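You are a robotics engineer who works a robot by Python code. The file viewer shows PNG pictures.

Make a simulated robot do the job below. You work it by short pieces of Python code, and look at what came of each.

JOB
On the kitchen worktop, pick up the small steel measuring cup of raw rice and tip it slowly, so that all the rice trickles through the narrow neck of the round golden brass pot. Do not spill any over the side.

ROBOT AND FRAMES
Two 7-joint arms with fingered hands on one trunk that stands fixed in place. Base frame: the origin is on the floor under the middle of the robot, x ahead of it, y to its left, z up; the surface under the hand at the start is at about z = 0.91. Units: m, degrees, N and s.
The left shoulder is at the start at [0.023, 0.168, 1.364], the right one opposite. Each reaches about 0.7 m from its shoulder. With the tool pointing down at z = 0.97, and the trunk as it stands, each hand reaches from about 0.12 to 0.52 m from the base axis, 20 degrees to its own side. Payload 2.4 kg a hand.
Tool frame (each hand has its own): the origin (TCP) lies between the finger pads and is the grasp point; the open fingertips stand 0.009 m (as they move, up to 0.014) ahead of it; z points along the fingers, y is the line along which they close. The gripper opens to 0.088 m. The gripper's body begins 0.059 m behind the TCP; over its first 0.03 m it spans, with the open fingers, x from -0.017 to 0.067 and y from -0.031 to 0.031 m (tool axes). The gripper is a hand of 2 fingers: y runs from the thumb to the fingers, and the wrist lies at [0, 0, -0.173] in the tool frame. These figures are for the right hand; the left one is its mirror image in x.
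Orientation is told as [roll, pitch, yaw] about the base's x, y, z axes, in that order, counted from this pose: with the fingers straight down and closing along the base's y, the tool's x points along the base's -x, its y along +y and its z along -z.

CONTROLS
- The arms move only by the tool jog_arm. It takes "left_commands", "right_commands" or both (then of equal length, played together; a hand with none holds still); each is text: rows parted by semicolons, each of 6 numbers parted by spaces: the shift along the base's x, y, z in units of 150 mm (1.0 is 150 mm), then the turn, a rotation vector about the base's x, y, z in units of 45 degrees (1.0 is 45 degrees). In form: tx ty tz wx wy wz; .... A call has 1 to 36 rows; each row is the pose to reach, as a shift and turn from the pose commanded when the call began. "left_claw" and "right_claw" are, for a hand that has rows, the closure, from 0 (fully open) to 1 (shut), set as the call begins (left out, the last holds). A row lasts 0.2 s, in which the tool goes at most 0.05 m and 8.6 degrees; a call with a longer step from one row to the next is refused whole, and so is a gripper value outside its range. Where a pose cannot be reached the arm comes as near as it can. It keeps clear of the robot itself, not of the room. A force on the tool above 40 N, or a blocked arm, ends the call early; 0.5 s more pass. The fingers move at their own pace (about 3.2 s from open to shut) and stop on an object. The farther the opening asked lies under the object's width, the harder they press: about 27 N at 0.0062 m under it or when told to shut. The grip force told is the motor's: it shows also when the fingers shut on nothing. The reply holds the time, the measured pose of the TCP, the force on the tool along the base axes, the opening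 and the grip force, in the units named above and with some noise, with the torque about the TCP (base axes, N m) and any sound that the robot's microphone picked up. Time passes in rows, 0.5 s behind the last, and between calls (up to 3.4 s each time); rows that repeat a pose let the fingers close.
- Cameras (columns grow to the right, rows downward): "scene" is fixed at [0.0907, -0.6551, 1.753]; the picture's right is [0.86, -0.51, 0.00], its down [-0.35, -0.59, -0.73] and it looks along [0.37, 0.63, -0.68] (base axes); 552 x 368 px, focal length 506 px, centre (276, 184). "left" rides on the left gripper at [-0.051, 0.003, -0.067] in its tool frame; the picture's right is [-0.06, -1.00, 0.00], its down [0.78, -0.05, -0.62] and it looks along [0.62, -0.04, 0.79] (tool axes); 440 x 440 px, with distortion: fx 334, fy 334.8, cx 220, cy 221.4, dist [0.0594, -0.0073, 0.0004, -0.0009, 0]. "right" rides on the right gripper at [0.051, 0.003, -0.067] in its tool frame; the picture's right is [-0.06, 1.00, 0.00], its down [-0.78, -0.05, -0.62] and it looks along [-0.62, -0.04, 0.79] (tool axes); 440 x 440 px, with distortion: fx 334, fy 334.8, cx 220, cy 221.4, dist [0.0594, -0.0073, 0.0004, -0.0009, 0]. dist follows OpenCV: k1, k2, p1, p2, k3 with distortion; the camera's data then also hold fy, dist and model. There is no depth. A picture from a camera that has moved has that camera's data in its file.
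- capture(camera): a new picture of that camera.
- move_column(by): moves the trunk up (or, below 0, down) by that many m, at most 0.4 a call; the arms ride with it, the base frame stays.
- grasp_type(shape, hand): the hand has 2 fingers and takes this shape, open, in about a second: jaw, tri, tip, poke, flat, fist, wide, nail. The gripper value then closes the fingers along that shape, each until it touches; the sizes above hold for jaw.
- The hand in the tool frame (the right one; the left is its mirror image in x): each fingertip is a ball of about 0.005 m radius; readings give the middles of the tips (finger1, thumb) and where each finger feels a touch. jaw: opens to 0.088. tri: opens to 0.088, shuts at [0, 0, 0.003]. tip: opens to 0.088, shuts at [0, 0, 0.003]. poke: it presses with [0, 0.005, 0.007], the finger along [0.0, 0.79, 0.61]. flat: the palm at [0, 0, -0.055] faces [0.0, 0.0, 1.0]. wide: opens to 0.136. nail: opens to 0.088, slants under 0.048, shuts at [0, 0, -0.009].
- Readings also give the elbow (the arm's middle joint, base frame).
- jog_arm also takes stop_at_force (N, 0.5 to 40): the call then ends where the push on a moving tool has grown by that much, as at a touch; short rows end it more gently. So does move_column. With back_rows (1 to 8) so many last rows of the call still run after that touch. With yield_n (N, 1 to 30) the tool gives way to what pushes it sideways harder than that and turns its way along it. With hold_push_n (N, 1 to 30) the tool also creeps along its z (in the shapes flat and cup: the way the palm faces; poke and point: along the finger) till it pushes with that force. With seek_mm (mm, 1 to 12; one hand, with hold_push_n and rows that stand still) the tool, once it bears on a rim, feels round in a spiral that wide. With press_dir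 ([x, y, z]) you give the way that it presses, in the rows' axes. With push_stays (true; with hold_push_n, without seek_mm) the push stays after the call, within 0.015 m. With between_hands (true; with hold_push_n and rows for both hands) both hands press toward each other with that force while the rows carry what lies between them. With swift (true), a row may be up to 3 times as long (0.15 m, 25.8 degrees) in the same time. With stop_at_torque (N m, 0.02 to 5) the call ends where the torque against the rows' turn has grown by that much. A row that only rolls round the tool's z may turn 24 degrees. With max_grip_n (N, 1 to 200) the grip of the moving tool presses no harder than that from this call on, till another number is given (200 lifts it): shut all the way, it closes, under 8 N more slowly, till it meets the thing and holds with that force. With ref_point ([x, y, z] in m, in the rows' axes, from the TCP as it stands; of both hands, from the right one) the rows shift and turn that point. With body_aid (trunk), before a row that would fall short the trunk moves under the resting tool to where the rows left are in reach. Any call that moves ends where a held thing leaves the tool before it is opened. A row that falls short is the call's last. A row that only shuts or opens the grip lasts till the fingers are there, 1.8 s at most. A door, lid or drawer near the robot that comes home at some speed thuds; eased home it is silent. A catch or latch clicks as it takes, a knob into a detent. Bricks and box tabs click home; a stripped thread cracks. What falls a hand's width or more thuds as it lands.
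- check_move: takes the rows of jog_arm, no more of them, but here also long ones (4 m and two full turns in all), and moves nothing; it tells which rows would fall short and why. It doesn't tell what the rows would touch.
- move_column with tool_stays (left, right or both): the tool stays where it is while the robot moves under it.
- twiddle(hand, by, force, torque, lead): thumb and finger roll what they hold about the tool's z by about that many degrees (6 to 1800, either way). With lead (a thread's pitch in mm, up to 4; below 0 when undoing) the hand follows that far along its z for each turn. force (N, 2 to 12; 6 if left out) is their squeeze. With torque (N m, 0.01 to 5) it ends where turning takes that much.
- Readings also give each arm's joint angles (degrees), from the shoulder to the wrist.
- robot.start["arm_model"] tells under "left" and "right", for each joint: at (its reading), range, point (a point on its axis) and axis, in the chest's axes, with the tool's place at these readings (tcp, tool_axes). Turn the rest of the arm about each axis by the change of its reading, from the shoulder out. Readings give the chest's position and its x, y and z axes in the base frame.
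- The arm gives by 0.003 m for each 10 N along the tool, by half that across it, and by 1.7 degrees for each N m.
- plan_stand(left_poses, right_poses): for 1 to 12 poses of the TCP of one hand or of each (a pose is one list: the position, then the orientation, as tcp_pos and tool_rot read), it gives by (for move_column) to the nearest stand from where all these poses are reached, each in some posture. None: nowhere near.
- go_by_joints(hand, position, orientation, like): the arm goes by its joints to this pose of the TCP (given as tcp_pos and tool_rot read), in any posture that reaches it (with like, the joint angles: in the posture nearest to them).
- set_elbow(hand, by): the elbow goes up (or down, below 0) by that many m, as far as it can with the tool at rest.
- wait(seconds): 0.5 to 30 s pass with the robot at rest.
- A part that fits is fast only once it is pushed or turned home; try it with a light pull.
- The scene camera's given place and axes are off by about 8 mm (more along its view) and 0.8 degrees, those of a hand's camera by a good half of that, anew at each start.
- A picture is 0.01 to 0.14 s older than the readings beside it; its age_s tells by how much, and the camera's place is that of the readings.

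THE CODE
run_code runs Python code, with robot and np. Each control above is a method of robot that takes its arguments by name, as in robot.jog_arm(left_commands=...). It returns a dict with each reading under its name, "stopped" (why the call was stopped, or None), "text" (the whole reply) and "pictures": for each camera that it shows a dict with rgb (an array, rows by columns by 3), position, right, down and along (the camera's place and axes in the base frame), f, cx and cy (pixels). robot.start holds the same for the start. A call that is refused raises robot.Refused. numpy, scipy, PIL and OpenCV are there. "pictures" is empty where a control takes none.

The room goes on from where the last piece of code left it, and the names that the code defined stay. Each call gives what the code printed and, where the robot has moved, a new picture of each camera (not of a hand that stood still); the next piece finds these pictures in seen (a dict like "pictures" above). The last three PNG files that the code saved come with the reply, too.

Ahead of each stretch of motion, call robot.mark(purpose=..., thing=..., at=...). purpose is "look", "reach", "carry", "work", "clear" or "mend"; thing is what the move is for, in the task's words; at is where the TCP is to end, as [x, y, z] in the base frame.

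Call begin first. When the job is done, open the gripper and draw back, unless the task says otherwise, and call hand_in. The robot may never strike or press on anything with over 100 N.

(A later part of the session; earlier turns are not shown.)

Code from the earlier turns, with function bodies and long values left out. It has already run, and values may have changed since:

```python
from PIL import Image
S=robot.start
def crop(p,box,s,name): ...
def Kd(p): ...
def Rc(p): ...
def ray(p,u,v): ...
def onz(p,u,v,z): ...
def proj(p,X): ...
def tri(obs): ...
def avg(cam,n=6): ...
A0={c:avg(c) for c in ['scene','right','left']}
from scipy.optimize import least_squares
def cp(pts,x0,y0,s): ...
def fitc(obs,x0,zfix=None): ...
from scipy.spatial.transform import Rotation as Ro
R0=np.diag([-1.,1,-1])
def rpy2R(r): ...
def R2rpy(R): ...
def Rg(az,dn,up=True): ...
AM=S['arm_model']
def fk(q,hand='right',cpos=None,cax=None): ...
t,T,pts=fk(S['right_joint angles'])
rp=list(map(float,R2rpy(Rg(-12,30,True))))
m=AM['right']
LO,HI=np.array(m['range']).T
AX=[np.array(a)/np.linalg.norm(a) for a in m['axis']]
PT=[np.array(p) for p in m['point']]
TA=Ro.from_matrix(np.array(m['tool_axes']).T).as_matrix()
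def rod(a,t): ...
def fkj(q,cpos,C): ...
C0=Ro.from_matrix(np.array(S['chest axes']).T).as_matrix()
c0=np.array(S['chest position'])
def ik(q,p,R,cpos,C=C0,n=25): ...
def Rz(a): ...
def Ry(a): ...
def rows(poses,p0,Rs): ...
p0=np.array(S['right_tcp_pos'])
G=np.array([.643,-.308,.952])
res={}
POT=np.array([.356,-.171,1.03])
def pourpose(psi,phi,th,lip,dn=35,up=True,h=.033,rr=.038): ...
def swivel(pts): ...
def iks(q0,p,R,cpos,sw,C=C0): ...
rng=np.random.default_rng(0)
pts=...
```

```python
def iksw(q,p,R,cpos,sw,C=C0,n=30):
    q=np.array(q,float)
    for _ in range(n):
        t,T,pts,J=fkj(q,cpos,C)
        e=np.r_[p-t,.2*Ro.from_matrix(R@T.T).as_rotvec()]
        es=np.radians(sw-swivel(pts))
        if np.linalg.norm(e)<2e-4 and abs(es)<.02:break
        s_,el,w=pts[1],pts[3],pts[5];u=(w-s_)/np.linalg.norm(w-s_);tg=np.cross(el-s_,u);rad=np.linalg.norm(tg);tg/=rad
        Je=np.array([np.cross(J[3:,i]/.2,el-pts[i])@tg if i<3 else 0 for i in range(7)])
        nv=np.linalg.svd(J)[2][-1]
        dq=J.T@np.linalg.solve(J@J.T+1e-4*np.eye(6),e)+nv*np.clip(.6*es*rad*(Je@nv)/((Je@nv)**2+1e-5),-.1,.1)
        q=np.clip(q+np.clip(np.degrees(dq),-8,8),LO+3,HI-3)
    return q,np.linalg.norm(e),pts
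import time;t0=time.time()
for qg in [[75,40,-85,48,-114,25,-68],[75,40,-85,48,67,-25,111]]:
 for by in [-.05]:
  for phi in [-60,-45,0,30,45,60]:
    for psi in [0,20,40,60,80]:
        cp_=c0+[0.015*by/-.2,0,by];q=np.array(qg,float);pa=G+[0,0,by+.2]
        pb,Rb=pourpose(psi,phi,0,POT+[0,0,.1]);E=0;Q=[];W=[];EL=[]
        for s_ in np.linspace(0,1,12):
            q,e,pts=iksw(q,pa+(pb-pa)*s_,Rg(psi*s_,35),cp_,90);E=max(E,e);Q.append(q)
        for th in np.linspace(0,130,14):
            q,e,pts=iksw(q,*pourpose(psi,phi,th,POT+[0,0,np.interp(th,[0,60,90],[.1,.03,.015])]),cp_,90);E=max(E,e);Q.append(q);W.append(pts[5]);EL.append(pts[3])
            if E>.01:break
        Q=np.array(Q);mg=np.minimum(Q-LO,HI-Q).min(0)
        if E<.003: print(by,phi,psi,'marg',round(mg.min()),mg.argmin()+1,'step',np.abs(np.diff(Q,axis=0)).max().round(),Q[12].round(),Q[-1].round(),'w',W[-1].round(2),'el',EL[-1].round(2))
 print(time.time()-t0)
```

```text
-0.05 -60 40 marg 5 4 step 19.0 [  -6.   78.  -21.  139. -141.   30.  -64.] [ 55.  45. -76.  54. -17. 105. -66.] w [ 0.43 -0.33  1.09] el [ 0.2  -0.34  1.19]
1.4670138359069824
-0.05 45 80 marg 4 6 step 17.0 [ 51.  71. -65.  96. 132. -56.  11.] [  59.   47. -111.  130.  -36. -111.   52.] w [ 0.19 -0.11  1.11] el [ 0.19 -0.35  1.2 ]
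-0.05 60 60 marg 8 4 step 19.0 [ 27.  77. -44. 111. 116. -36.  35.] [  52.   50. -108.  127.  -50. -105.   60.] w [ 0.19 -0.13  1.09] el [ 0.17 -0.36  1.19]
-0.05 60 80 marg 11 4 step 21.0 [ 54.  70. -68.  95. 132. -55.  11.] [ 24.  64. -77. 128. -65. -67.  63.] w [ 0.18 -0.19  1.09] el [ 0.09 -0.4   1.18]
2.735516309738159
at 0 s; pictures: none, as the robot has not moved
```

```python
def simpour(qg,by,phi,psi,sw,dn=35,thmax=130,up=True):
    cp_=c0+[0.015*by/-.2,0,by];q=np.array(qg,float);pa=G+[0,0,max(by+.2,.12)]
    pb,Rb=pourpose(psi,phi,0,POT+[0,0,.1],dn,up);E=0;Q=[];W=[];EL=[]
    for s_ in np.linspace(0,1,12):
        q,e,pts=iksw(q,pa+(pb-pa)*s_,Rg(psi*s_,dn,up),cp_,90+(sw-90)*s_);E=max(E,e);Q.append(q)
        if E>.003:return None
    for th in np.linspace(0,thmax,14):
        q,e,pts=iksw(q,*pourpose(psi,phi,th,POT+[0,0,np.interp(th,[0,60,90],[.1,.03,.015])],dn,up),cp_,sw);E=max(E,e);Q.append(q);W.append(pts[5]);EL.append(pts[3])
        if E>.003:return None
    return np.array(Q),np.array(W),np.array(EL)
out=[];t0=time.time()
for b,qg in enumerate([[75,40,-85,48,-114,25,-68],[75,40,-85,48,67,-25,111]]):
 for by in [-.2,-.05,.05]:
  for phi in [-90,-75,-60,-45,45,60,75,90]:
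    for psi in [20,40,60,80,100]:
      for sw in [55,90]:
        o=simpour(qg,by,phi,psi,sw)
        if o is None: continue
        Q,W,EL=o;mg=np.minimum(Q-LO,HI-Q).min(0)
        out.append((mg.min(),f"b{b} by{by} phi{phi} psi{psi} sw{sw} marg {mg.min():.0f} j{mg.argmin()+1} step {np.abs(np.diff(Q,axis=0)).max():.0f} min|j6| {np.abs(Q[:,5]).min():.0f} maxj2 {Q[:,1].max():.0f} {Q[12].round()} {Q[-1].round()} w{W[-1].round(2)} el{EL[-1].round(2)}"))
for a,b in sorted(out,reverse=True)[:60]:print(b)
print(time.time()-t0)
```

```text
.  60. 103. -91. -10.] [ -9.  40. -39. 109. -75. -43.  49.] w[ 0.18 -0.17  1.11] el[ 0.01 -0.33  1.19]
b0 by0.05 phi-90 psi40 sw55 marg 23 j4 step 21 min|j6| 23 maxj2 55 [ -13.   42.  -14.  121. -132.   39. -106.] [ 14.  29. -22.  49. -25.  88. -92.] w[ 0.3  -0.32  1.03] el[ 0.1  -0.29  1.18]
b1 by-0.05 phi75 psi80 sw55 marg 23 j4 step 109 min|j6| 2 maxj2 56 [ 24.  50. -17.  95. 103. -77.  25.] [-21.  37.  -7. 116.   2.  18. -11.] w[ 0.21 -0.25  1.06] el[-0.03 -0.33  1.1 ]
b1 by-0.05 phi75 psi80 sw90 marg 23 j4 step 43 min|j6| 12 maxj2 74 [ 56.  68. -70.  95. 131. -54.  12.] [  -2.   63.  -43.  116. -110.  -38.  113.] w[ 0.21 -0.25  1.06] el[ 0.04 -0.4   1.17]
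b0 by-0.2 phi-90 psi80 sw90 marg 20 j4 step 17 min|j6| 37 maxj2 86 [ 126.   86. -120.  124.  -43.   55. -144.] [ 61.  62. -76.  85.   9.  91. -70.] w[ 0.41 -0.32  1.03] el[ 0.17 -0.39  1.09]
b1 by0.05 phi75 psi40 sw90 marg 18 j6 step 29 min|j6| 16 maxj2 67 [ 12.  67. -44. 108.  72. -16.  72.] [  35.   40. -102.   94.  -67.  -97.   84.] w[ 0.19 -0.14  1.06] el[ 0.14 -0.32  1.22]
b1 by0.05 phi-75 psi20 sw55 marg 18 j4 step 24 min|j6| 23 maxj2 54 [-10.  44. -27. 126.   5. -43. 124.] [ 11.  32. -19.  59. 145. -81. 102.] w[ 0.3  -0.33  1.06] el[ 0.09 -0.3   1.19]
b1 by0.05 phi90 psi20 sw90 marg 17 j6 step 20 min|j6| 23 maxj2 67 [ 13.  67. -50. 117.   0. -28. 153.] [ 31.  38. -98.  85. -78. -98.  96.] w[ 0.2  -0.15  1.03] el[ 0.13 -0.31  1.21]
b1 by-0.05 phi60 psi100 sw90 marg 17 j4 step 31 min|j6| 18 maxj2 74 [ 67.  58. -79.  79. 136. -75.  -4.] [ -5.  66. -40. 123. -88. -32.  85.] w[ 0.2  -0.25  1.09] el[ 0.04 -0.41  1.18]
b1 by-0.05 phi60 psi100 sw55 marg 17 j4 step 16 min|j6| 3 maxj2 54 [ 39.  46. -29.  79. 109. -94.   8.] [-23.  39.  -7. 123.  23.   3. -39.] w[ 0.2  -0.25  1.09] el[-0.03 -0.34  1.11]
b0 by-0.2 phi-90 psi80 sw55 marg 17 j6 step 13 min|j6| 38 maxj2 70 [  23.   63.    0.  124.  -64.   80. -125.] [ 31.  47. -24.  85. -15.  92. -45.] w[ 0.41 -0.32  1.03] el[ 0.16 -0.36  1.01]
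b1 by0.05 phi75 psi20 sw55 marg 16 j6 step 20 min|j6| 23 maxj2 55 [-15.  41.  -7. 119.  31. -38.  96.] [ 18.  29. -74.  89. -72. -99.  71.] w[ 0.21 -0.08  1.06] el[ 0.1  -0.28  1.18]
b1 by0.05 phi60 psi60 sw90 marg 16 j6 step 26 min|j6| 20 maxj2 67 [ 24.  65. -51.  95. 121. -33.  15.] [  40.   41. -106.  102.  -54.  -99.   73.] w[ 0.19 -0.13  1.09] el[ 0.15 -0.33  1.24]
b1 by-0.05 phi75 psi100 sw55 marg 16 j5 step 21 min|j6| 24 maxj2 53 [ 40.  45. -31.  80. 109. -93.   9.] [ -14.   37.   -3.  105.  148.  -41. -151.] w[ 0.25 -0.3   1.06] el[-0.   -0.33  1.1 ]
b0 by-0.05 phi-90 psi60 sw90 marg 15 j4 step 18 min|j6| 24 maxj2 78 [  10.   78.  -31.  129.  -87.   29. -122.] [ 34.  52. -63.  69.   3.  86. -90.] w[ 0.35 -0.33  1.03] el[ 0.14 -0.37  1.17]
b0 by-0.05 phi-90 psi60 sw55 marg 15 j4 step 18 min|j6| 24 maxj2 60 [  -7.   49.    2.  129.  -99.   61. -124.] [ 17.  38. -21.  69. -26.  91. -69.] w[ 0.35 -0.33  1.03] el[ 0.11 -0.33  1.11]
b1 by-0.05 phi90 psi40 sw90 marg 15 j4 step 20 min|j6| 24 maxj2 78 [ 16.  78. -36. 123.  69. -25.  90.] [ 17.  59. -71. 113. -94. -67.  98.] w[ 0.2  -0.2   1.03] el[ 0.08 -0.39  1.16]
b1 by-0.05 phi90 psi40 sw55 marg 15 j4 step 20 min|j6| 24 maxj2 59 [ -3.  50.   1. 123.  68. -54.  72.] [ -15.   40.  -25.  113. -119.  -39.  108.] w[ 0.2  -0.2   1.03] el[-0.01 -0.33  1.1 ]
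b1 by-0.05 phi75 psi60 sw90 marg 14 j4 step 22 min|j6| 23 maxj2 76 [ 34.  76. -51. 110. 116. -36.  36.] [ 17.  62. -71. 121. -80. -64.  80.] w[ 0.19 -0.2   1.06] el[ 0.08 -0.39  1.17]
b1 by-0.05 phi75 psi60 sw55 marg 14 j4 step 21 min|j6| 24 maxj2 58 [  7.  51.  -4. 110.  91. -64.  45.] [-17.  42. -24. 121. -94. -33.  78.] w[ 0.19 -0.2   1.06] el[-0.01 -0.34  1.11]
b1 by0.05 phi60 psi40 sw55 marg 13 j6 step 18 min|j6| 23 maxj2 55 [-10.  42.  -3. 109.  70. -44.  52.] [  21.   30.  -76.   95.  -61. -102.   59.] w[ 0.21 -0.07  1.09] el[ 0.11 -0.28  1.18]
b1 by-0.2 phi75 psi100 sw55 marg 12 j4 step 26 min|j6| 27 maxj2 61 [ 59.  53. -34.  89. 122. -97.  29.] [ -14.   47.   14.  131.  127.  -27. -107.] w[ 0.25 -0.3   1.06] el[ 0.02 -0.37  0.98]
b1 by0.05 phi45 psi80 sw90 marg 12 j6 step 21 min|j6| 22 maxj2 65 [ 40.  60. -64.  80. 131. -55.  -4.] [  45.   40. -109.  106.  -42. -103.   64.] w[ 0.19 -0.11  1.11] el[ 0.17 -0.32  1.25]
b1 by0.05 phi-60 psi20 sw55 marg 12 j6 step 24 min|j6| 23 maxj2 54 [-14.  44. -23. 128.   6. -42. 121.] [  31.   30.  -30.   37.  131. -103.  111.] w[ 0.37 -0.34  1.09] el[ 0.16 -0.29  1.22]
b1 by-0.2 phi90 psi80 sw55 marg 12 j5 step 26 min|j6| 25 maxj2 64 [ 46.  58. -22. 104. 114. -83.  46.] [ -13.   45.    8.  126.  152.  -30. -128.] w[ 0.26 -0.3   1.03] el[ 0.02 -0.36  0.98]
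b1 by-0.05 phi60 psi80 sw90 marg 11 j4 step 21 min|j6| 23 maxj2 75 [ 54.  70. -68.  95. 132. -55.  11.] [ 24.  64. -77. 128. -65. -67.  63.] w[ 0.18 -0.19  1.09] el[ 0.09 -0.4   1.18]
b1 by-0.05 phi60 psi80 sw55 marg 11 j4 step 20 min|j6| 24 maxj2 57 [ 22.  51. -15.  95. 104. -78.  24.] [-17.  43. -25. 128. -67. -36.  46.] w[ 0.18 -0.19  1.09] el[-0.01 -0.34  1.11]
b1 by-0.05 phi-90 psi60 sw55 marg 10 j5 step 18 min|j6| 24 maxj2 60 [ -7.  49.   2. 129.  81. -61.  56.] [ 17.  38. -21.  69. 154. -91. 111.] w[ 0.35 -0.33  1.03] el[ 0.11 -0.33  1.11]
b1 by0.05 phi90 psi100 sw55 marg 10 j5 step 16 min|j6| 23 maxj2 48 [ 37.  37. -36.  62. 103. -88.  -7.] [  17.   28.  -24.   44.  154.  -92. -160.] w[ 0.31 -0.32  1.03] el[ 0.11 -0.29  1.19]
b1 by-0.05 phi75 psi40 sw90 marg 10 j4 step 18 min|j6| 24 maxj2 78 [  6.  78. -26. 124.  71. -25.  87.] [  45.   51. -104.  121.  -63. -100.   69.] w[ 0.19 -0.14  1.06] el[ 0.16 -0.36  1.17]
b1 by-0.05 phi75 psi40 sw55 marg 10 j4 step 16 min|j6| 24 maxj2 59 [ -6.  49.   4. 124.  69. -55.  71.] [  2.  44. -52. 121. -78. -70.  59.] w[ 0.19 -0.14  1.06] el[ 0.05 -0.34  1.11]
b1 by-0.05 phi90 psi100 sw55 marg 9 j5 step 16 min|j6| 24 maxj2 53 [ 40.  45. -31.  81. 108. -91.  11.] [   4.   38.  -12.   83.  155.  -73. -144.] w[ 0.31 -0.32  1.03] el[ 0.06 -0.33  1.1 ]
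b1 by0.05 phi-90 psi40 sw55 marg 9 j5 step 21 min|j6| 23 maxj2 55 [-13.  42. -14. 121.  49. -39.  74.] [ 14.  29. -22.  49. 155. -88.  88.] w[ 0.3  -0.32  1.03] el[ 0.1  -0.29  1.18]
b1 by-0.05 phi60 psi60 sw90 marg 8 j4 step 19 min|j6| 23 maxj2 78 [ 27.  77. -44. 111. 116. -36.  35.] [  52.   50. -108.  127.  -50. -105.   60.] w[ 0.19 -0.13  1.09] el[ 0.17 -0.36  1.19]
b1 by0.05 phi45 psi60 sw55 marg 8 j6 step 17 min|j6| 23 maxj2 54 [  0.  43.  -6.  97.  91. -59.  25.] [  24.   30.  -76.   98.  -51. -107.   48.] w[ 0.22 -0.06  1.11] el[ 0.12 -0.28  1.19]
b1 by-0.05 phi60 psi60 sw55 marg 8 j4 step 15 min|j6| 24 maxj2 59 [  4.  51.  -0. 111.  92. -65.  44.] [  7.  45. -55. 127. -64. -78.  42.] w[ 0.19 -0.13  1.09] el[ 0.06 -0.34  1.11]
b0 by-0.05 phi-75 psi60 sw90 marg 8 j6 step 18 min|j6| 24 maxj2 78 [  -1.   78.  -21.  128.  -84.   30. -126.] [ 51.  43. -74.  52. -10. 107. -75.] w[ 0.42 -0.33  1.06] el[ 0.2  -0.33  1.18]
b1 by-0.05 phi90 psi20 sw90 marg 8 j4 step 17 min|j6| 24 maxj2 78 [ 10.  78. -35. 134.  22. -38. 144.] [  40.   50. -100.  114.  -75.  -98.   80.] w[ 0.2  -0.15  1.03] el[ 0.15 -0.36  1.16]
b1 by-0.05 phi90 psi20 sw55 marg 8 j4 step 17 min|j6| 24 maxj2 59 [-10.  48.   0. 134.  38. -56. 105.] [  0.  42. -50. 114. -93. -68.  77.] w[ 0.2  -0.15  1.03] el[ 0.04 -0.33  1.1 ]
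b1 by-0.05 phi45 psi100 sw90 marg 7 j4 step 19 min|j6| 23 maxj2 73 [ 66.  60. -78.  80. 136. -76.  -4.] [ 35.  63. -87. 133. -50. -75.  47.] w[ 0.18 -0.17  1.11] el[ 0.11 -0.4   1.19]
b1 by-0.05 phi45 psi100 sw55 marg 7 j4 step 19 min|j6| 24 maxj2 54 [ 38.  47. -28.  80. 109. -95.   8.] [-12.  46. -30. 133. -51. -49.  23.] w[ 0.18 -0.17  1.11] el[ 0.01 -0.35  1.11]
b1 by-0.05 phi45 psi80 sw55 marg 7 j4 step 14 min|j6| 24 maxj2 58 [ 19.  51. -12.  96. 104. -79.  24.] [ 13.  45. -60. 130. -53. -88.  28.] w[ 0.19 -0.11  1.11] el[ 0.09 -0.34  1.11]
b1 by-0.2 phi90 psi100 sw55 marg 7 j5 step 16 min|j6| 38 maxj2 61 [ 59.  52. -34.  91. 122. -96.  31.] [   0.   48.    1.  112.  157.  -53. -122.] w[ 0.31 -0.32  1.03] el[ 0.06 -0.37  0.98]
15.611656427383423
at 0 s; pictures: none, as the robot has not moved
```

```python
for a,b in sorted(out,reverse=True)[:24]:print(b)
```

```text
b1 by0.05 phi90 psi60 sw90 marg 31 j4 step 17 min|j6| 2 maxj2 63 [ 32.  63. -59.  93. 121. -31.  18.] [ 10.  45. -60.  77.  46.  63. -38.] w[ 0.22 -0.26  1.03] el[ 0.07 -0.34  1.21]
b1 by0.05 phi90 psi40 sw90 marg 31 j4 step 30 min|j6| 15 maxj2 66 [ 17.  66. -49. 107.  70. -15.  75.] [  17.   44.  -76.   84. -104.  -74.  113.] w[ 0.2  -0.2   1.03] el[ 0.08 -0.34  1.21]
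b1 by0.05 phi75 psi80 sw90 marg 31 j4 step 15 min|j6| 3 maxj2 62 [ 45.  57. -68.  78. 132. -53.  -3.] [  6.  50. -56.  89.  53.  49. -52.] w[ 0.21 -0.25  1.06] el[ 0.05 -0.36  1.22]
b1 by0.05 phi75 psi60 sw90 marg 31 j4 step 33 min|j6| 16 maxj2 65 [ 28.  64. -55.  94. 121. -32.  16.] [ 17.  49. -76.  94. -93. -67.  96.] w[ 0.19 -0.2   1.06] el[ 0.08 -0.35  1.22]
b1 by0.05 phi75 psi60 sw55 marg 31 j4 step 32 min|j6| 17 maxj2 53 [  6.  43. -11.  94.  91. -57.  26.] [ -10.   35.  -34.   94. -120.  -43.  105.] w[ 0.19 -0.2   1.06] el[ 0.   -0.31  1.18]
b1 by0.05 phi60 psi80 sw90 marg 31 j4 step 29 min|j6| 22 maxj2 64 [ 43.  58. -66.  78. 132. -54.  -4.] [ 20.  52. -80. 103. -78. -66.  78.] w[ 0.18 -0.19  1.09] el[ 0.09 -0.36  1.24]
b1 by0.05 phi60 psi80 sw55 marg 31 j4 step 26 min|j6| 23 maxj2 51 [ 20.  43. -20.  78. 100. -75.   7.] [-11.  37. -35. 103. -97. -39.  77.] w[ 0.18 -0.19  1.09] el[-0.   -0.32  1.19]
b1 by0.05 phi75 psi40 sw55 marg 29 j4 step 18 min|j6| 23 maxj2 54 [ -7.  42.  -6. 108.  70. -43.  53.] [  4.  35. -57.  94. -90. -71.  79.] w[ 0.19 -0.14  1.06] el[ 0.05 -0.31  1.18]
b1 by0.05 phi90 psi40 sw55 marg 28 j5 step 31 min|j6| 17 maxj2 54 [ -5.  43.  -8. 107.  69. -42.  55.] [  -6.   31.  -35.   84. -136.  -53.  126.] w[ 0.2  -0.2   1.03] el[ 0.01 -0.3   1.17]
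b1 by0.05 phi60 psi60 sw55 marg 28 j4 step 16 min|j6| 23 maxj2 54 [  3.  43.  -9.  95.  91. -58.  26.] [  6.  38. -60. 102. -75. -74.  61.] w[ 0.19 -0.13  1.09] el[ 0.05 -0.31  1.19]
b1 by0.05 phi90 psi20 sw55 marg 27 j4 step 20 min|j6| 23 maxj2 54 [-12.  42. -10. 117.  31. -38.  98.] [   4.   32.  -55.   85. -103.  -74.   97.] w[ 0.2  -0.15  1.03] el[ 0.05 -0.29  1.17]
b1 by0.05 phi45 psi80 sw55 marg 26 j4 step 15 min|j6| 23 maxj2 52 [ 18.  44. -19.  80. 101. -75.   7.] [ 11.  38. -64. 106. -62. -80.  46.] w[ 0.19 -0.11  1.11] el[ 0.07 -0.32  1.19]
b1 by0.05 phi45 psi100 sw90 marg 26 j5 step 23 min|j6| 23 maxj2 63 [ 54.  48. -75.  60. 133. -76. -18.] [ 27.  53. -87. 109. -63. -71.  61.] w[ 0.18 -0.17  1.11] el[ 0.1  -0.37  1.25]
b1 by0.05 phi60 psi100 sw90 marg 26 j5 step 65 min|j6| 8 maxj2 62 [ 55.  47. -76.  59. 133. -75. -18.] [   5.   54.  -56.   98. -111.  -40.  106.] w[ 0.2  -0.25  1.09] el[ 0.05 -0.37  1.24]
b1 by-0.05 phi90 psi60 sw55 marg 25 j4 step 111 min|j6| 3 maxj2 58 [  9.  51.  -7. 109.  90. -63.  46.] [-17.  36. -11. 107.   7.  33. -10.] w[ 0.22 -0.26  1.03] el[-0.01 -0.32  1.09]
b1 by-0.05 phi90 psi60 sw90 marg 25 j4 step 41 min|j6| 12 maxj2 75 [ 41.  75. -57. 109. 115. -35.  37.] [   3.   60.  -49.  107. -123.  -49.  132.] w[ 0.22 -0.26  1.03] el[ 0.05 -0.39  1.16]
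b1 by0.05 phi60 psi100 sw55 marg 25 j6 step 105 min|j6| 3 maxj2 48 [ 37.  38. -34.  60. 103. -90. -10.] [-16.  33. -16.  98.   8.  22. -31.] w[ 0.2  -0.25  1.09] el[-0.02 -0.31  1.18]
b1 by0.05 phi45 psi100 sw55 marg 24 j6 step 22 min|j6| 23 maxj2 49 [ 36.  39. -32.  60. 103. -91. -10.] [ -9.  40. -39. 109. -75. -43.  49.] w[ 0.18 -0.17  1.11] el[ 0.01 -0.33  1.19]
b0 by0.05 phi-90 psi40 sw55 marg 23 j4 step 21 min|j6| 23 maxj2 55 [ -13.   42.  -14.  121. -132.   39. -106.] [ 14.  29. -22.  49. -25.  88. -92.] w[ 0.3  -0.32  1.03] el[ 0.1  -0.29  1.18]
b1 by-0.05 phi75 psi80 sw55 marg 23 j4 step 109 min|j6| 2 maxj2 56 [ 24.  50. -17.  95. 103. -77.  25.] [-21.  37.  -7. 116.   2.  18. -11.] w[ 0.21 -0.25  1.06] el[-0.03 -0.33  1.1 ]
b1 by-0.05 phi75 psi80 sw90 marg 23 j4 step 43 min|j6| 12 maxj2 74 [ 56.  68. -70.  95. 131. -54.  12.] [  -2.   63.  -43.  116. -110.  -38.  113.] w[ 0.21 -0.25  1.06] el[ 0.04 -0.4   1.17]
b0 by-0.2 phi-90 psi80 sw90 marg 20 j4 step 17 min|j6| 37 maxj2 86 [ 126.   86. -120.  124.  -43.   55. -144.] [ 61.  62. -76.  85.   9.  91. -70.] w[ 0.41 -0.32  1.03] el[ 0.17 -0.39  1.09]
b1 by0.05 phi75 psi40 sw90 marg 18 j6 step 29 min|j6| 16 maxj2 67 [ 12.  67. -44. 108.  72. -16.  72.] [  35.   40. -102.   94.  -67.  -97.   84.] w[ 0.19 -0.14  1.06] el[ 0.14 -0.32  1.22]
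b1 by0.05 phi-75 psi20 sw55 marg 18 j4 step 24 min|j6| 23 maxj2 54 [-10.  44. -27. 126.   5. -43. 124.] [ 11.  32. -19.  59. 145. -81. 102.] w[ 0.3  -0.33  1.06] el[ 0.09 -0.3   1.19]
at 0 s; pictures: none, as the robot has not moved
```

```python
W1=np.array([.44,-.31,1.32])
for sw in [70,80,90]:
    q1,e,pts=iks([40,60,-60,110,70,-50,80],W1,Rg(0,35),c0,sw);print(sw,q1.round(),e,pts[3].round(3))
    q=q1.copy();cp_=c0+[.015,0,-.2];pa=W1+[0,0,-.2]
    for s_ in np.linspace(0,1,21):
        q,e,pts=ik(q,pa+(G-pa)*s_,Rg(0,35),cp_)
    print('  end',q.round(),round(e,4),round(swivel(pts)),pts[3].round(3))
q1,e,pts=iks([40,60,-60,110,70,-50,80],W1,Rg(0,35),c0,85)
q0=np.array(S['right_joint angles'])
for s_ in np.linspace(0,1,11):
    t,T,pts,J=fkj(q0+(q1-q0)*s_,c0,C0);print(t.round(3),T[:,2].round(2),pts[3].round(3),pts[5].round(3))
print(q1,R2rpy(Rg(0,35)))
```

```text
70 [ 46.  75. -26. 118.  58. -67. 127.] 5.639134811590228e-10 [ 0.097 -0.426  1.324]
  end [ 59.  33. -42.  48.  47. -38.  95.] 0.0001 53 [ 0.25  -0.3    1.057]
80 [ 74.  82. -60. 118.  60. -60. 132.] 7.710585734080821e-09 [ 0.087 -0.432  1.359]
  end [ 69.  38. -70.  48.  60. -29. 106.] 0.0 78 [ 0.253 -0.316  1.088]
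90 [ 132.   81. -123.  118.   62.  -52.  137.] 9.896169305014206e-11 [ 0.08  -0.432  1.394]
  end [  94.   34. -135.   48.   94.   -7.  123.] 0.0002 132 [ 0.274 -0.303  1.158]
[ 0.301 -0.346  1.372] [ 0. -0. -1.] [ 0.054 -0.386  1.523] [ 0.301 -0.346  1.545]
[ 0.317 -0.325  1.374] [ 0.23  0.31 -0.92] [ 0.028 -0.399  1.506] [ 0.277 -0.378  1.534]
[ 0.338 -0.31   1.393] [ 0.46  0.53 -0.71] [ 0.009 -0.411  1.483] [ 0.258 -0.402  1.515]
[ 0.36  -0.307  1.421] [ 0.65  0.63 -0.41] [-0.002 -0.421  1.458] [ 0.247 -0.417  1.493]
[ 0.38  -0.319  1.448] [ 0.79  0.6  -0.13] [-0.005 -0.429  1.433] [ 0.243 -0.423  1.469]
[ 0.4   -0.34   1.462] [0.89 0.46 0.08] [-1.00e-03 -4.35e-01  1.41e+00] [ 0.247 -0.419  1.448]
[ 0.42  -0.359  1.457] [0.95 0.28 0.15] [ 0.01  -0.438  1.39 ] [ 0.256 -0.407  1.431]
[ 0.439 -0.367  1.434] [0.99 0.13 0.09] [ 0.025 -0.439  1.377] [ 0.268 -0.389  1.419]
[ 0.452 -0.359  1.399] [ 1.    0.03 -0.09] [ 0.044 -0.439  1.369] [ 0.28  -0.365  1.414]
[ 0.455 -0.337  1.359] [ 0.95  0.   -0.32] [ 0.064 -0.436  1.369] [ 0.291 -0.338  1.415]
[ 0.44 -0.31  1.32] [ 0.82 -0.   -0.57] [ 0.083 -0.432  1.377] [ 0.298 -0.31   1.419]
[103.67030277  82.64903726 -91.63113908 118.12228833  61.16088115
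 -55.69718769 134.63095691] [  0.  55. 180.]
at 0 s; pictures: none, as the robot has not moved
```

```python
W1=np.array([.465,-.31,1.32])
q1,e,pts=iks([70,70,-70,110,60,-50,130],W1,Rg(0,35),c0,86);print(q1.round(),e)
def show(o):
    for k in ['stopped','clock','right_tcp_pos','right_tool_rot','right_force','right_wrist_torque','right_grip_width','right_grasp_force','right_joint angles','right_elbow','chest position','chest axes','left_tcp_pos']:
        print(k,o.get(k))
    print('swivel',swivel(fkj(o['right_joint angles'],o['chest position'],np.array(o['chest axes']).T)[2]))
robot.mark(purpose='reach',thing='small steel measuring cup of raw rice',at=G.tolist())
o=robot.go_by_joints(hand='right',position=W1.tolist(),orientation=[0,55,180],like=q1.tolist())
print(o['text'])
```

```text
[103.  78. -92. 112.  61. -54. 134.] 1.2376763913267453e-11
clock: 3.8
left_tcp_pos: [0.3568, -0.0401, 1.3853]
left_tool_rot: [0.0, 0.1, 0.0]
left_force: [0.4, -0.3, 0.0]
left_wrist_torque: [-0.01, 0.01, -0.01]
left_grip_width: 0.0881
left_grasp_force: 0.1
left_shape: jaw
left_fingertips: [[0.0006, 0.0495, 0.0033], [0.0, -0.0506, 0.003]]
left_joint angles: [115.3, 9.4, -81.1, 79.6, -67.6, 106.1, -14.6]
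left_elbow: [0.2689, 0.1836, 1.48]
right_tcp_pos: [0.4654, -0.3098, 1.321]
right_tool_rot: [-0.3, 55.1, -180.0]
right_force: [-0.1, 0.0, -1.1]
right_wrist_torque: [0.0, -0.02, 0.0]
right_grip_width: 0.0885
right_grasp_force: 0.1
right_shape: jaw
right_fingertips: [[-0.0005, 0.0489, 0.0045], [-0.0004, -0.0494, 0.0022]]
right_joint angles: [99.6, 78.6, -87.7, 113.2, 61.1, -55.1, 133.5]
right_elbow: [0.0992, -0.4291, 1.376]
trunk travel left (down, up): [-0.592, 0.258]
chest position: [0.007, -0.0021, 1.3629]
chest axes: [[0.9999, 0.0, -0.0151], [0.0, 1.0, 0.0015], [0.0151, -0.0015, 0.9999]]
at 4 s; pictures: scene, right
```

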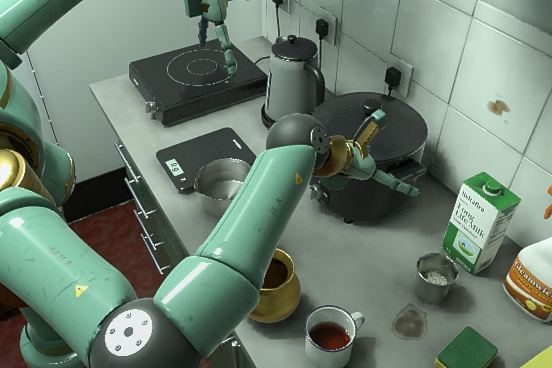

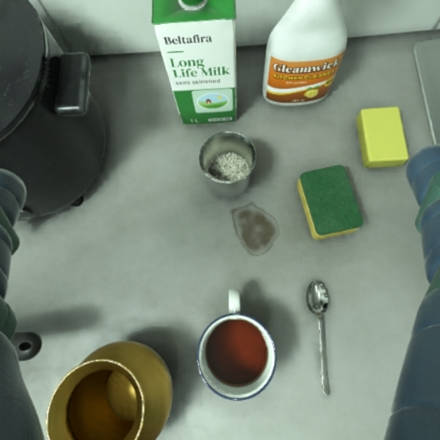

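```python
o1=o
A1={c:avg(c) for c in ['scene','right','left']}
print({k:v for k,v in A1['right'].items() if k!='rgb'})
crop(A1['right'],(170,100,290,260),7,'a.png')
crop(A1['right'],(0,270,300,440),4.5,'b.png')
crop(A0['right'],(130,130,310,270),7,'c.png')
```

```text
{'position': array([ 0.4393, -0.3127,  1.4008]), 'right': array([-0.032 , -0.9981, -0.0526]), 'down': array([-0.9563,  0.0459, -0.2888]), 'along': array([ 0.2906,  0.041 , -0.9559]), 'f': 334.0, 'cx': 220.0, 'cy': 221.4, 'fy': 334.8, 'dist': array([ 0.0594, -0.0073,  0.0004, -0.0009,  0.    ]), 'model': 'radial', 'age_s': 0.117}
at 4 s; pictures: a.png, b.png, c.png
```

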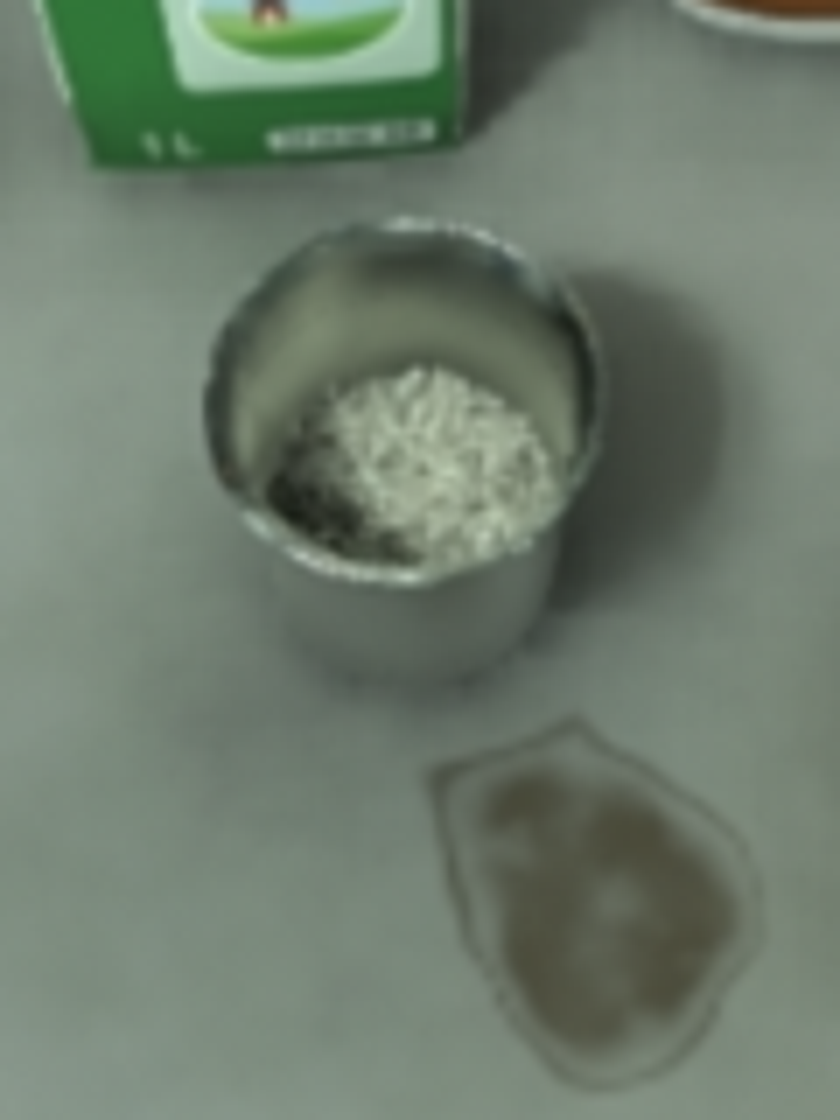

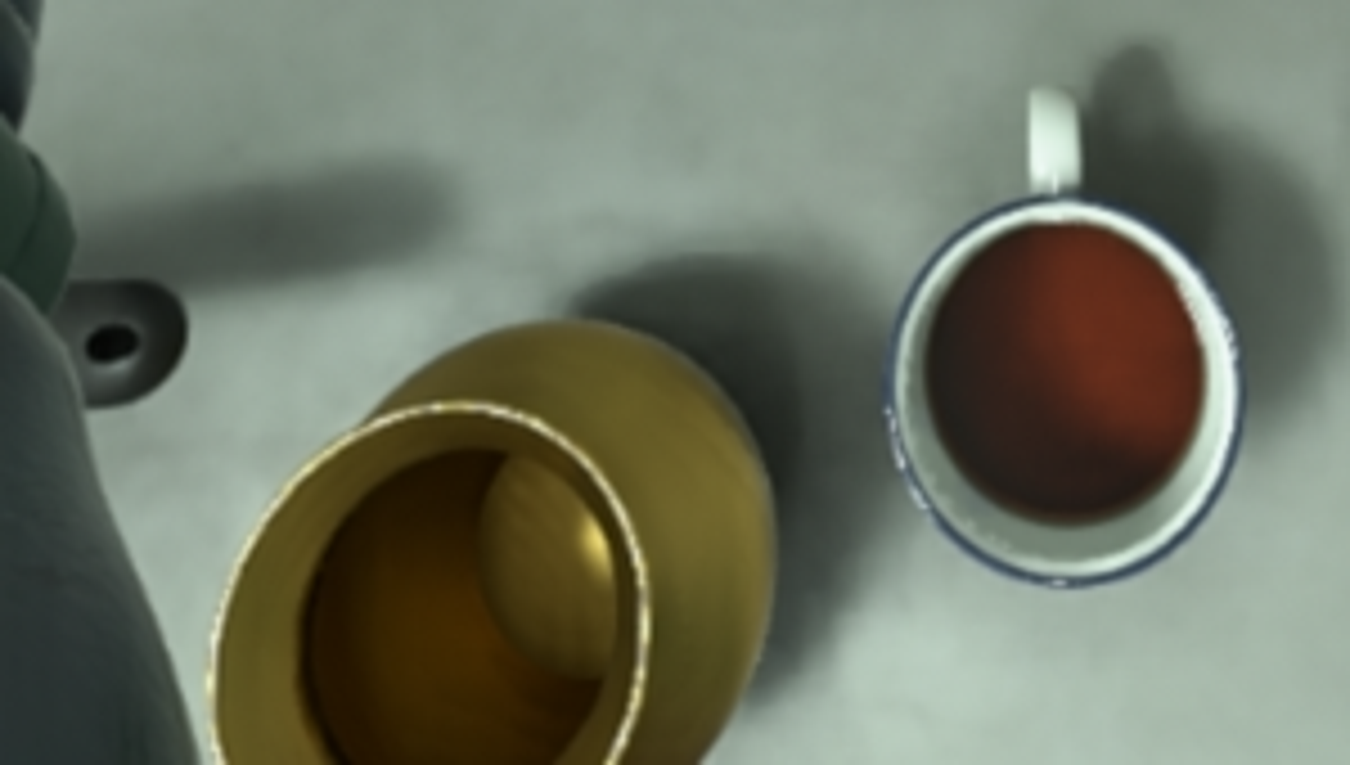

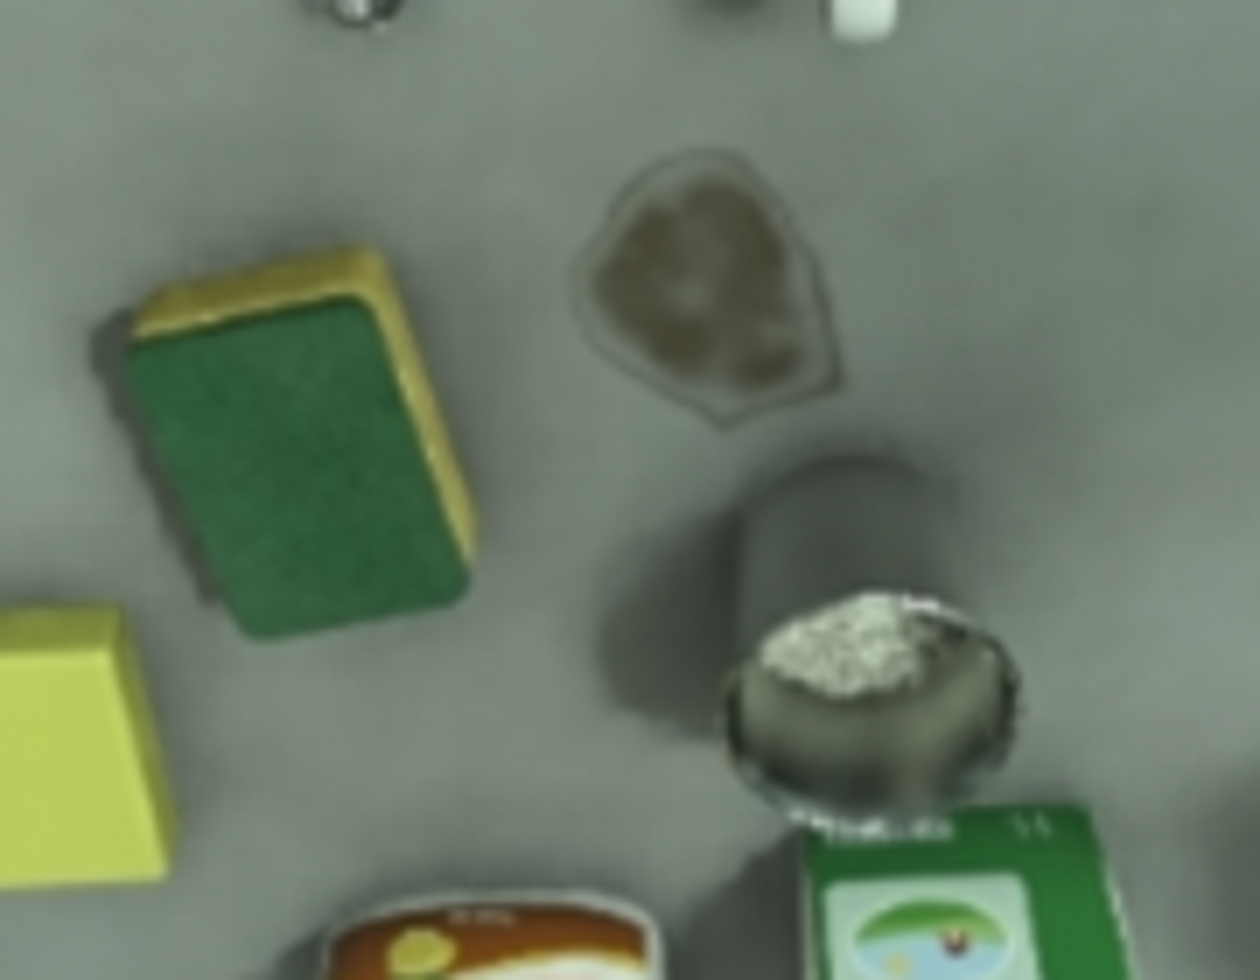

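```python
o=robot.move_column(by=-0.2);show(o);o2=o
A2={c:avg(c) for c in ['scene','right','left']}
print({k:v for k,v in A2['right'].items() if k!='rgb'})
crop(A2['right'],(0,0,440,440),2.5,'a.png')
```

```text
stopped None
clock 6.8
right_tcp_pos [0.4655, -0.3093, 1.1211]
right_tool_rot [-0.2, 55.2, -179.9]
right_force [-0.7, 0.0, -0.5]
right_wrist_torque [-0.01, 0.0, 0.02]
right_grip_width 0.0885
right_grasp_force 0.1
right_joint angles [61.0, 76.9, -39.6, 116.5, 58.9, -64.2, 128.6]
right_elbow [0.1148, -0.4269, 1.1362]
chest position [0.0194, -0.0015, 1.164]
chest axes [[0.9976, 0.0001, -0.0696], [0.0, 1.0, 0.0015], [0.0696, -0.0015, 0.9976]]
left_tcp_pos [0.3555, -0.0387, 1.1859]
swivel 73.53120634202511
{'position': array([ 0.4382, -0.3131,  1.2024]), 'right': array([-0.0314, -0.998 , -0.0548]), 'down': array([-0.9561,  0.046 , -0.2894]), 'along': array([ 0.2912,  0.0432, -0.9556]), 'f': 334.0, 'cx': 220.0, 'cy': 221.4, 'fy': 334.8, 'dist': array([ 0.0594, -0.0073,  0.0004, -0.0009,  0.    ]), 'model': 'radial', 'age_s': 0.102}
at 7 s; pictures: scene, right, left, a.png
```

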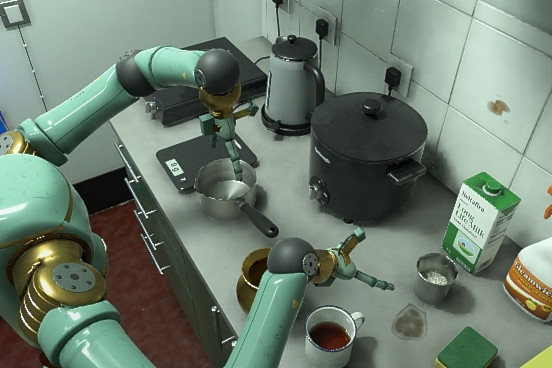

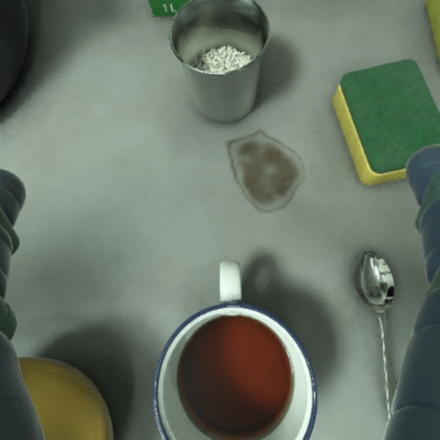

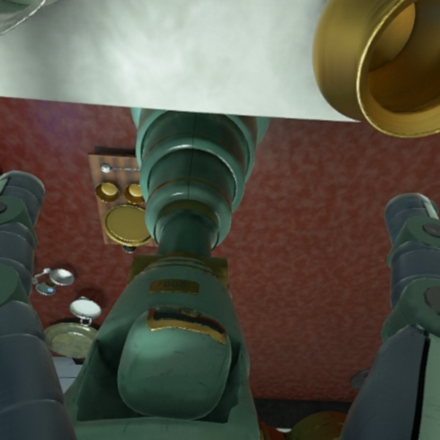

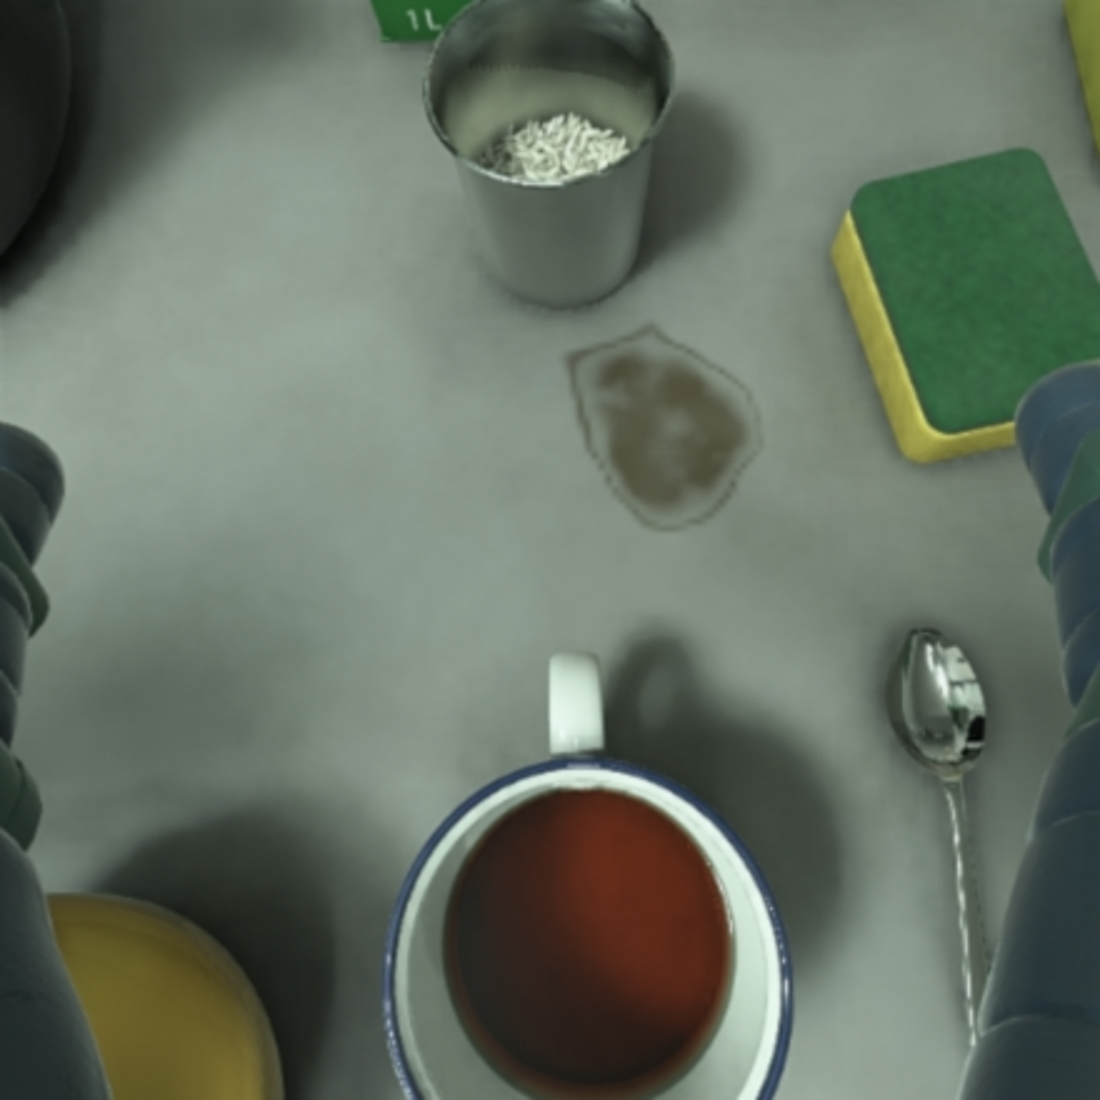

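```python
crop(A2['right'],(140,0,310,160),6,'a.png')
crop(A2['left'],(300,0,440,150),6,'b.png')
im=Image.new('RGB',(1400,800))
def cr(p,box,s):
    i=Image.fromarray(np.asarray(p['rgb']).astype(np.uint8)).crop(box);return i.resize((int(i.width*s),int(i.height*s)),Image.BICUBIC)
im.paste(cr(A1['scene'],(340,150,440,210),7),(0,0));im.paste(cr(A2['scene'],(310,245,410,300),7),(700,0));im.paste(cr(A0['scene'],(260,160,360,250),4),(0,430))
im.save('c.png')
for A,oo in [(A0,S),(A1,o1),(A2,o2)]:
    for h in ['right','left']:
        X=np.array(oo[h+'_tcp_pos'])+np.array(oo[h+'_fingertips'])@rpy2R(oo[h+'_tool_rot']).T
        print(h,proj(A['scene'],X).round(1).tolist(),proj(A[h],X).round(1).tolist())
```

```text
right [[279.2, 183.8], [329.3, 240.4]] [[410.7, 196.4], [32.3, 218.5]]
left [[203.4, 46.1], [233.7, 75.3]] [[24.2, 202.1], [417.6, 220.9]]
right [[417.2, 194.7], [366.4, 150.9]] [[414.7, 195.4], [30.7, 219.9]]
left [[203.6, 46.0], [234.0, 75.3]] [[23.9, 202.4], [417.4, 220.9]]
right [[391.7, 289.8], [351.2, 246.3]] [[408.3, 193.4], [32.4, 217.7]]
left [[213.4, 147.9], [239.7, 180.1]] [[22.8, 205.3], [415.2, 224.0]]
at 7 s; pictures: a.png, b.png, c.png
```

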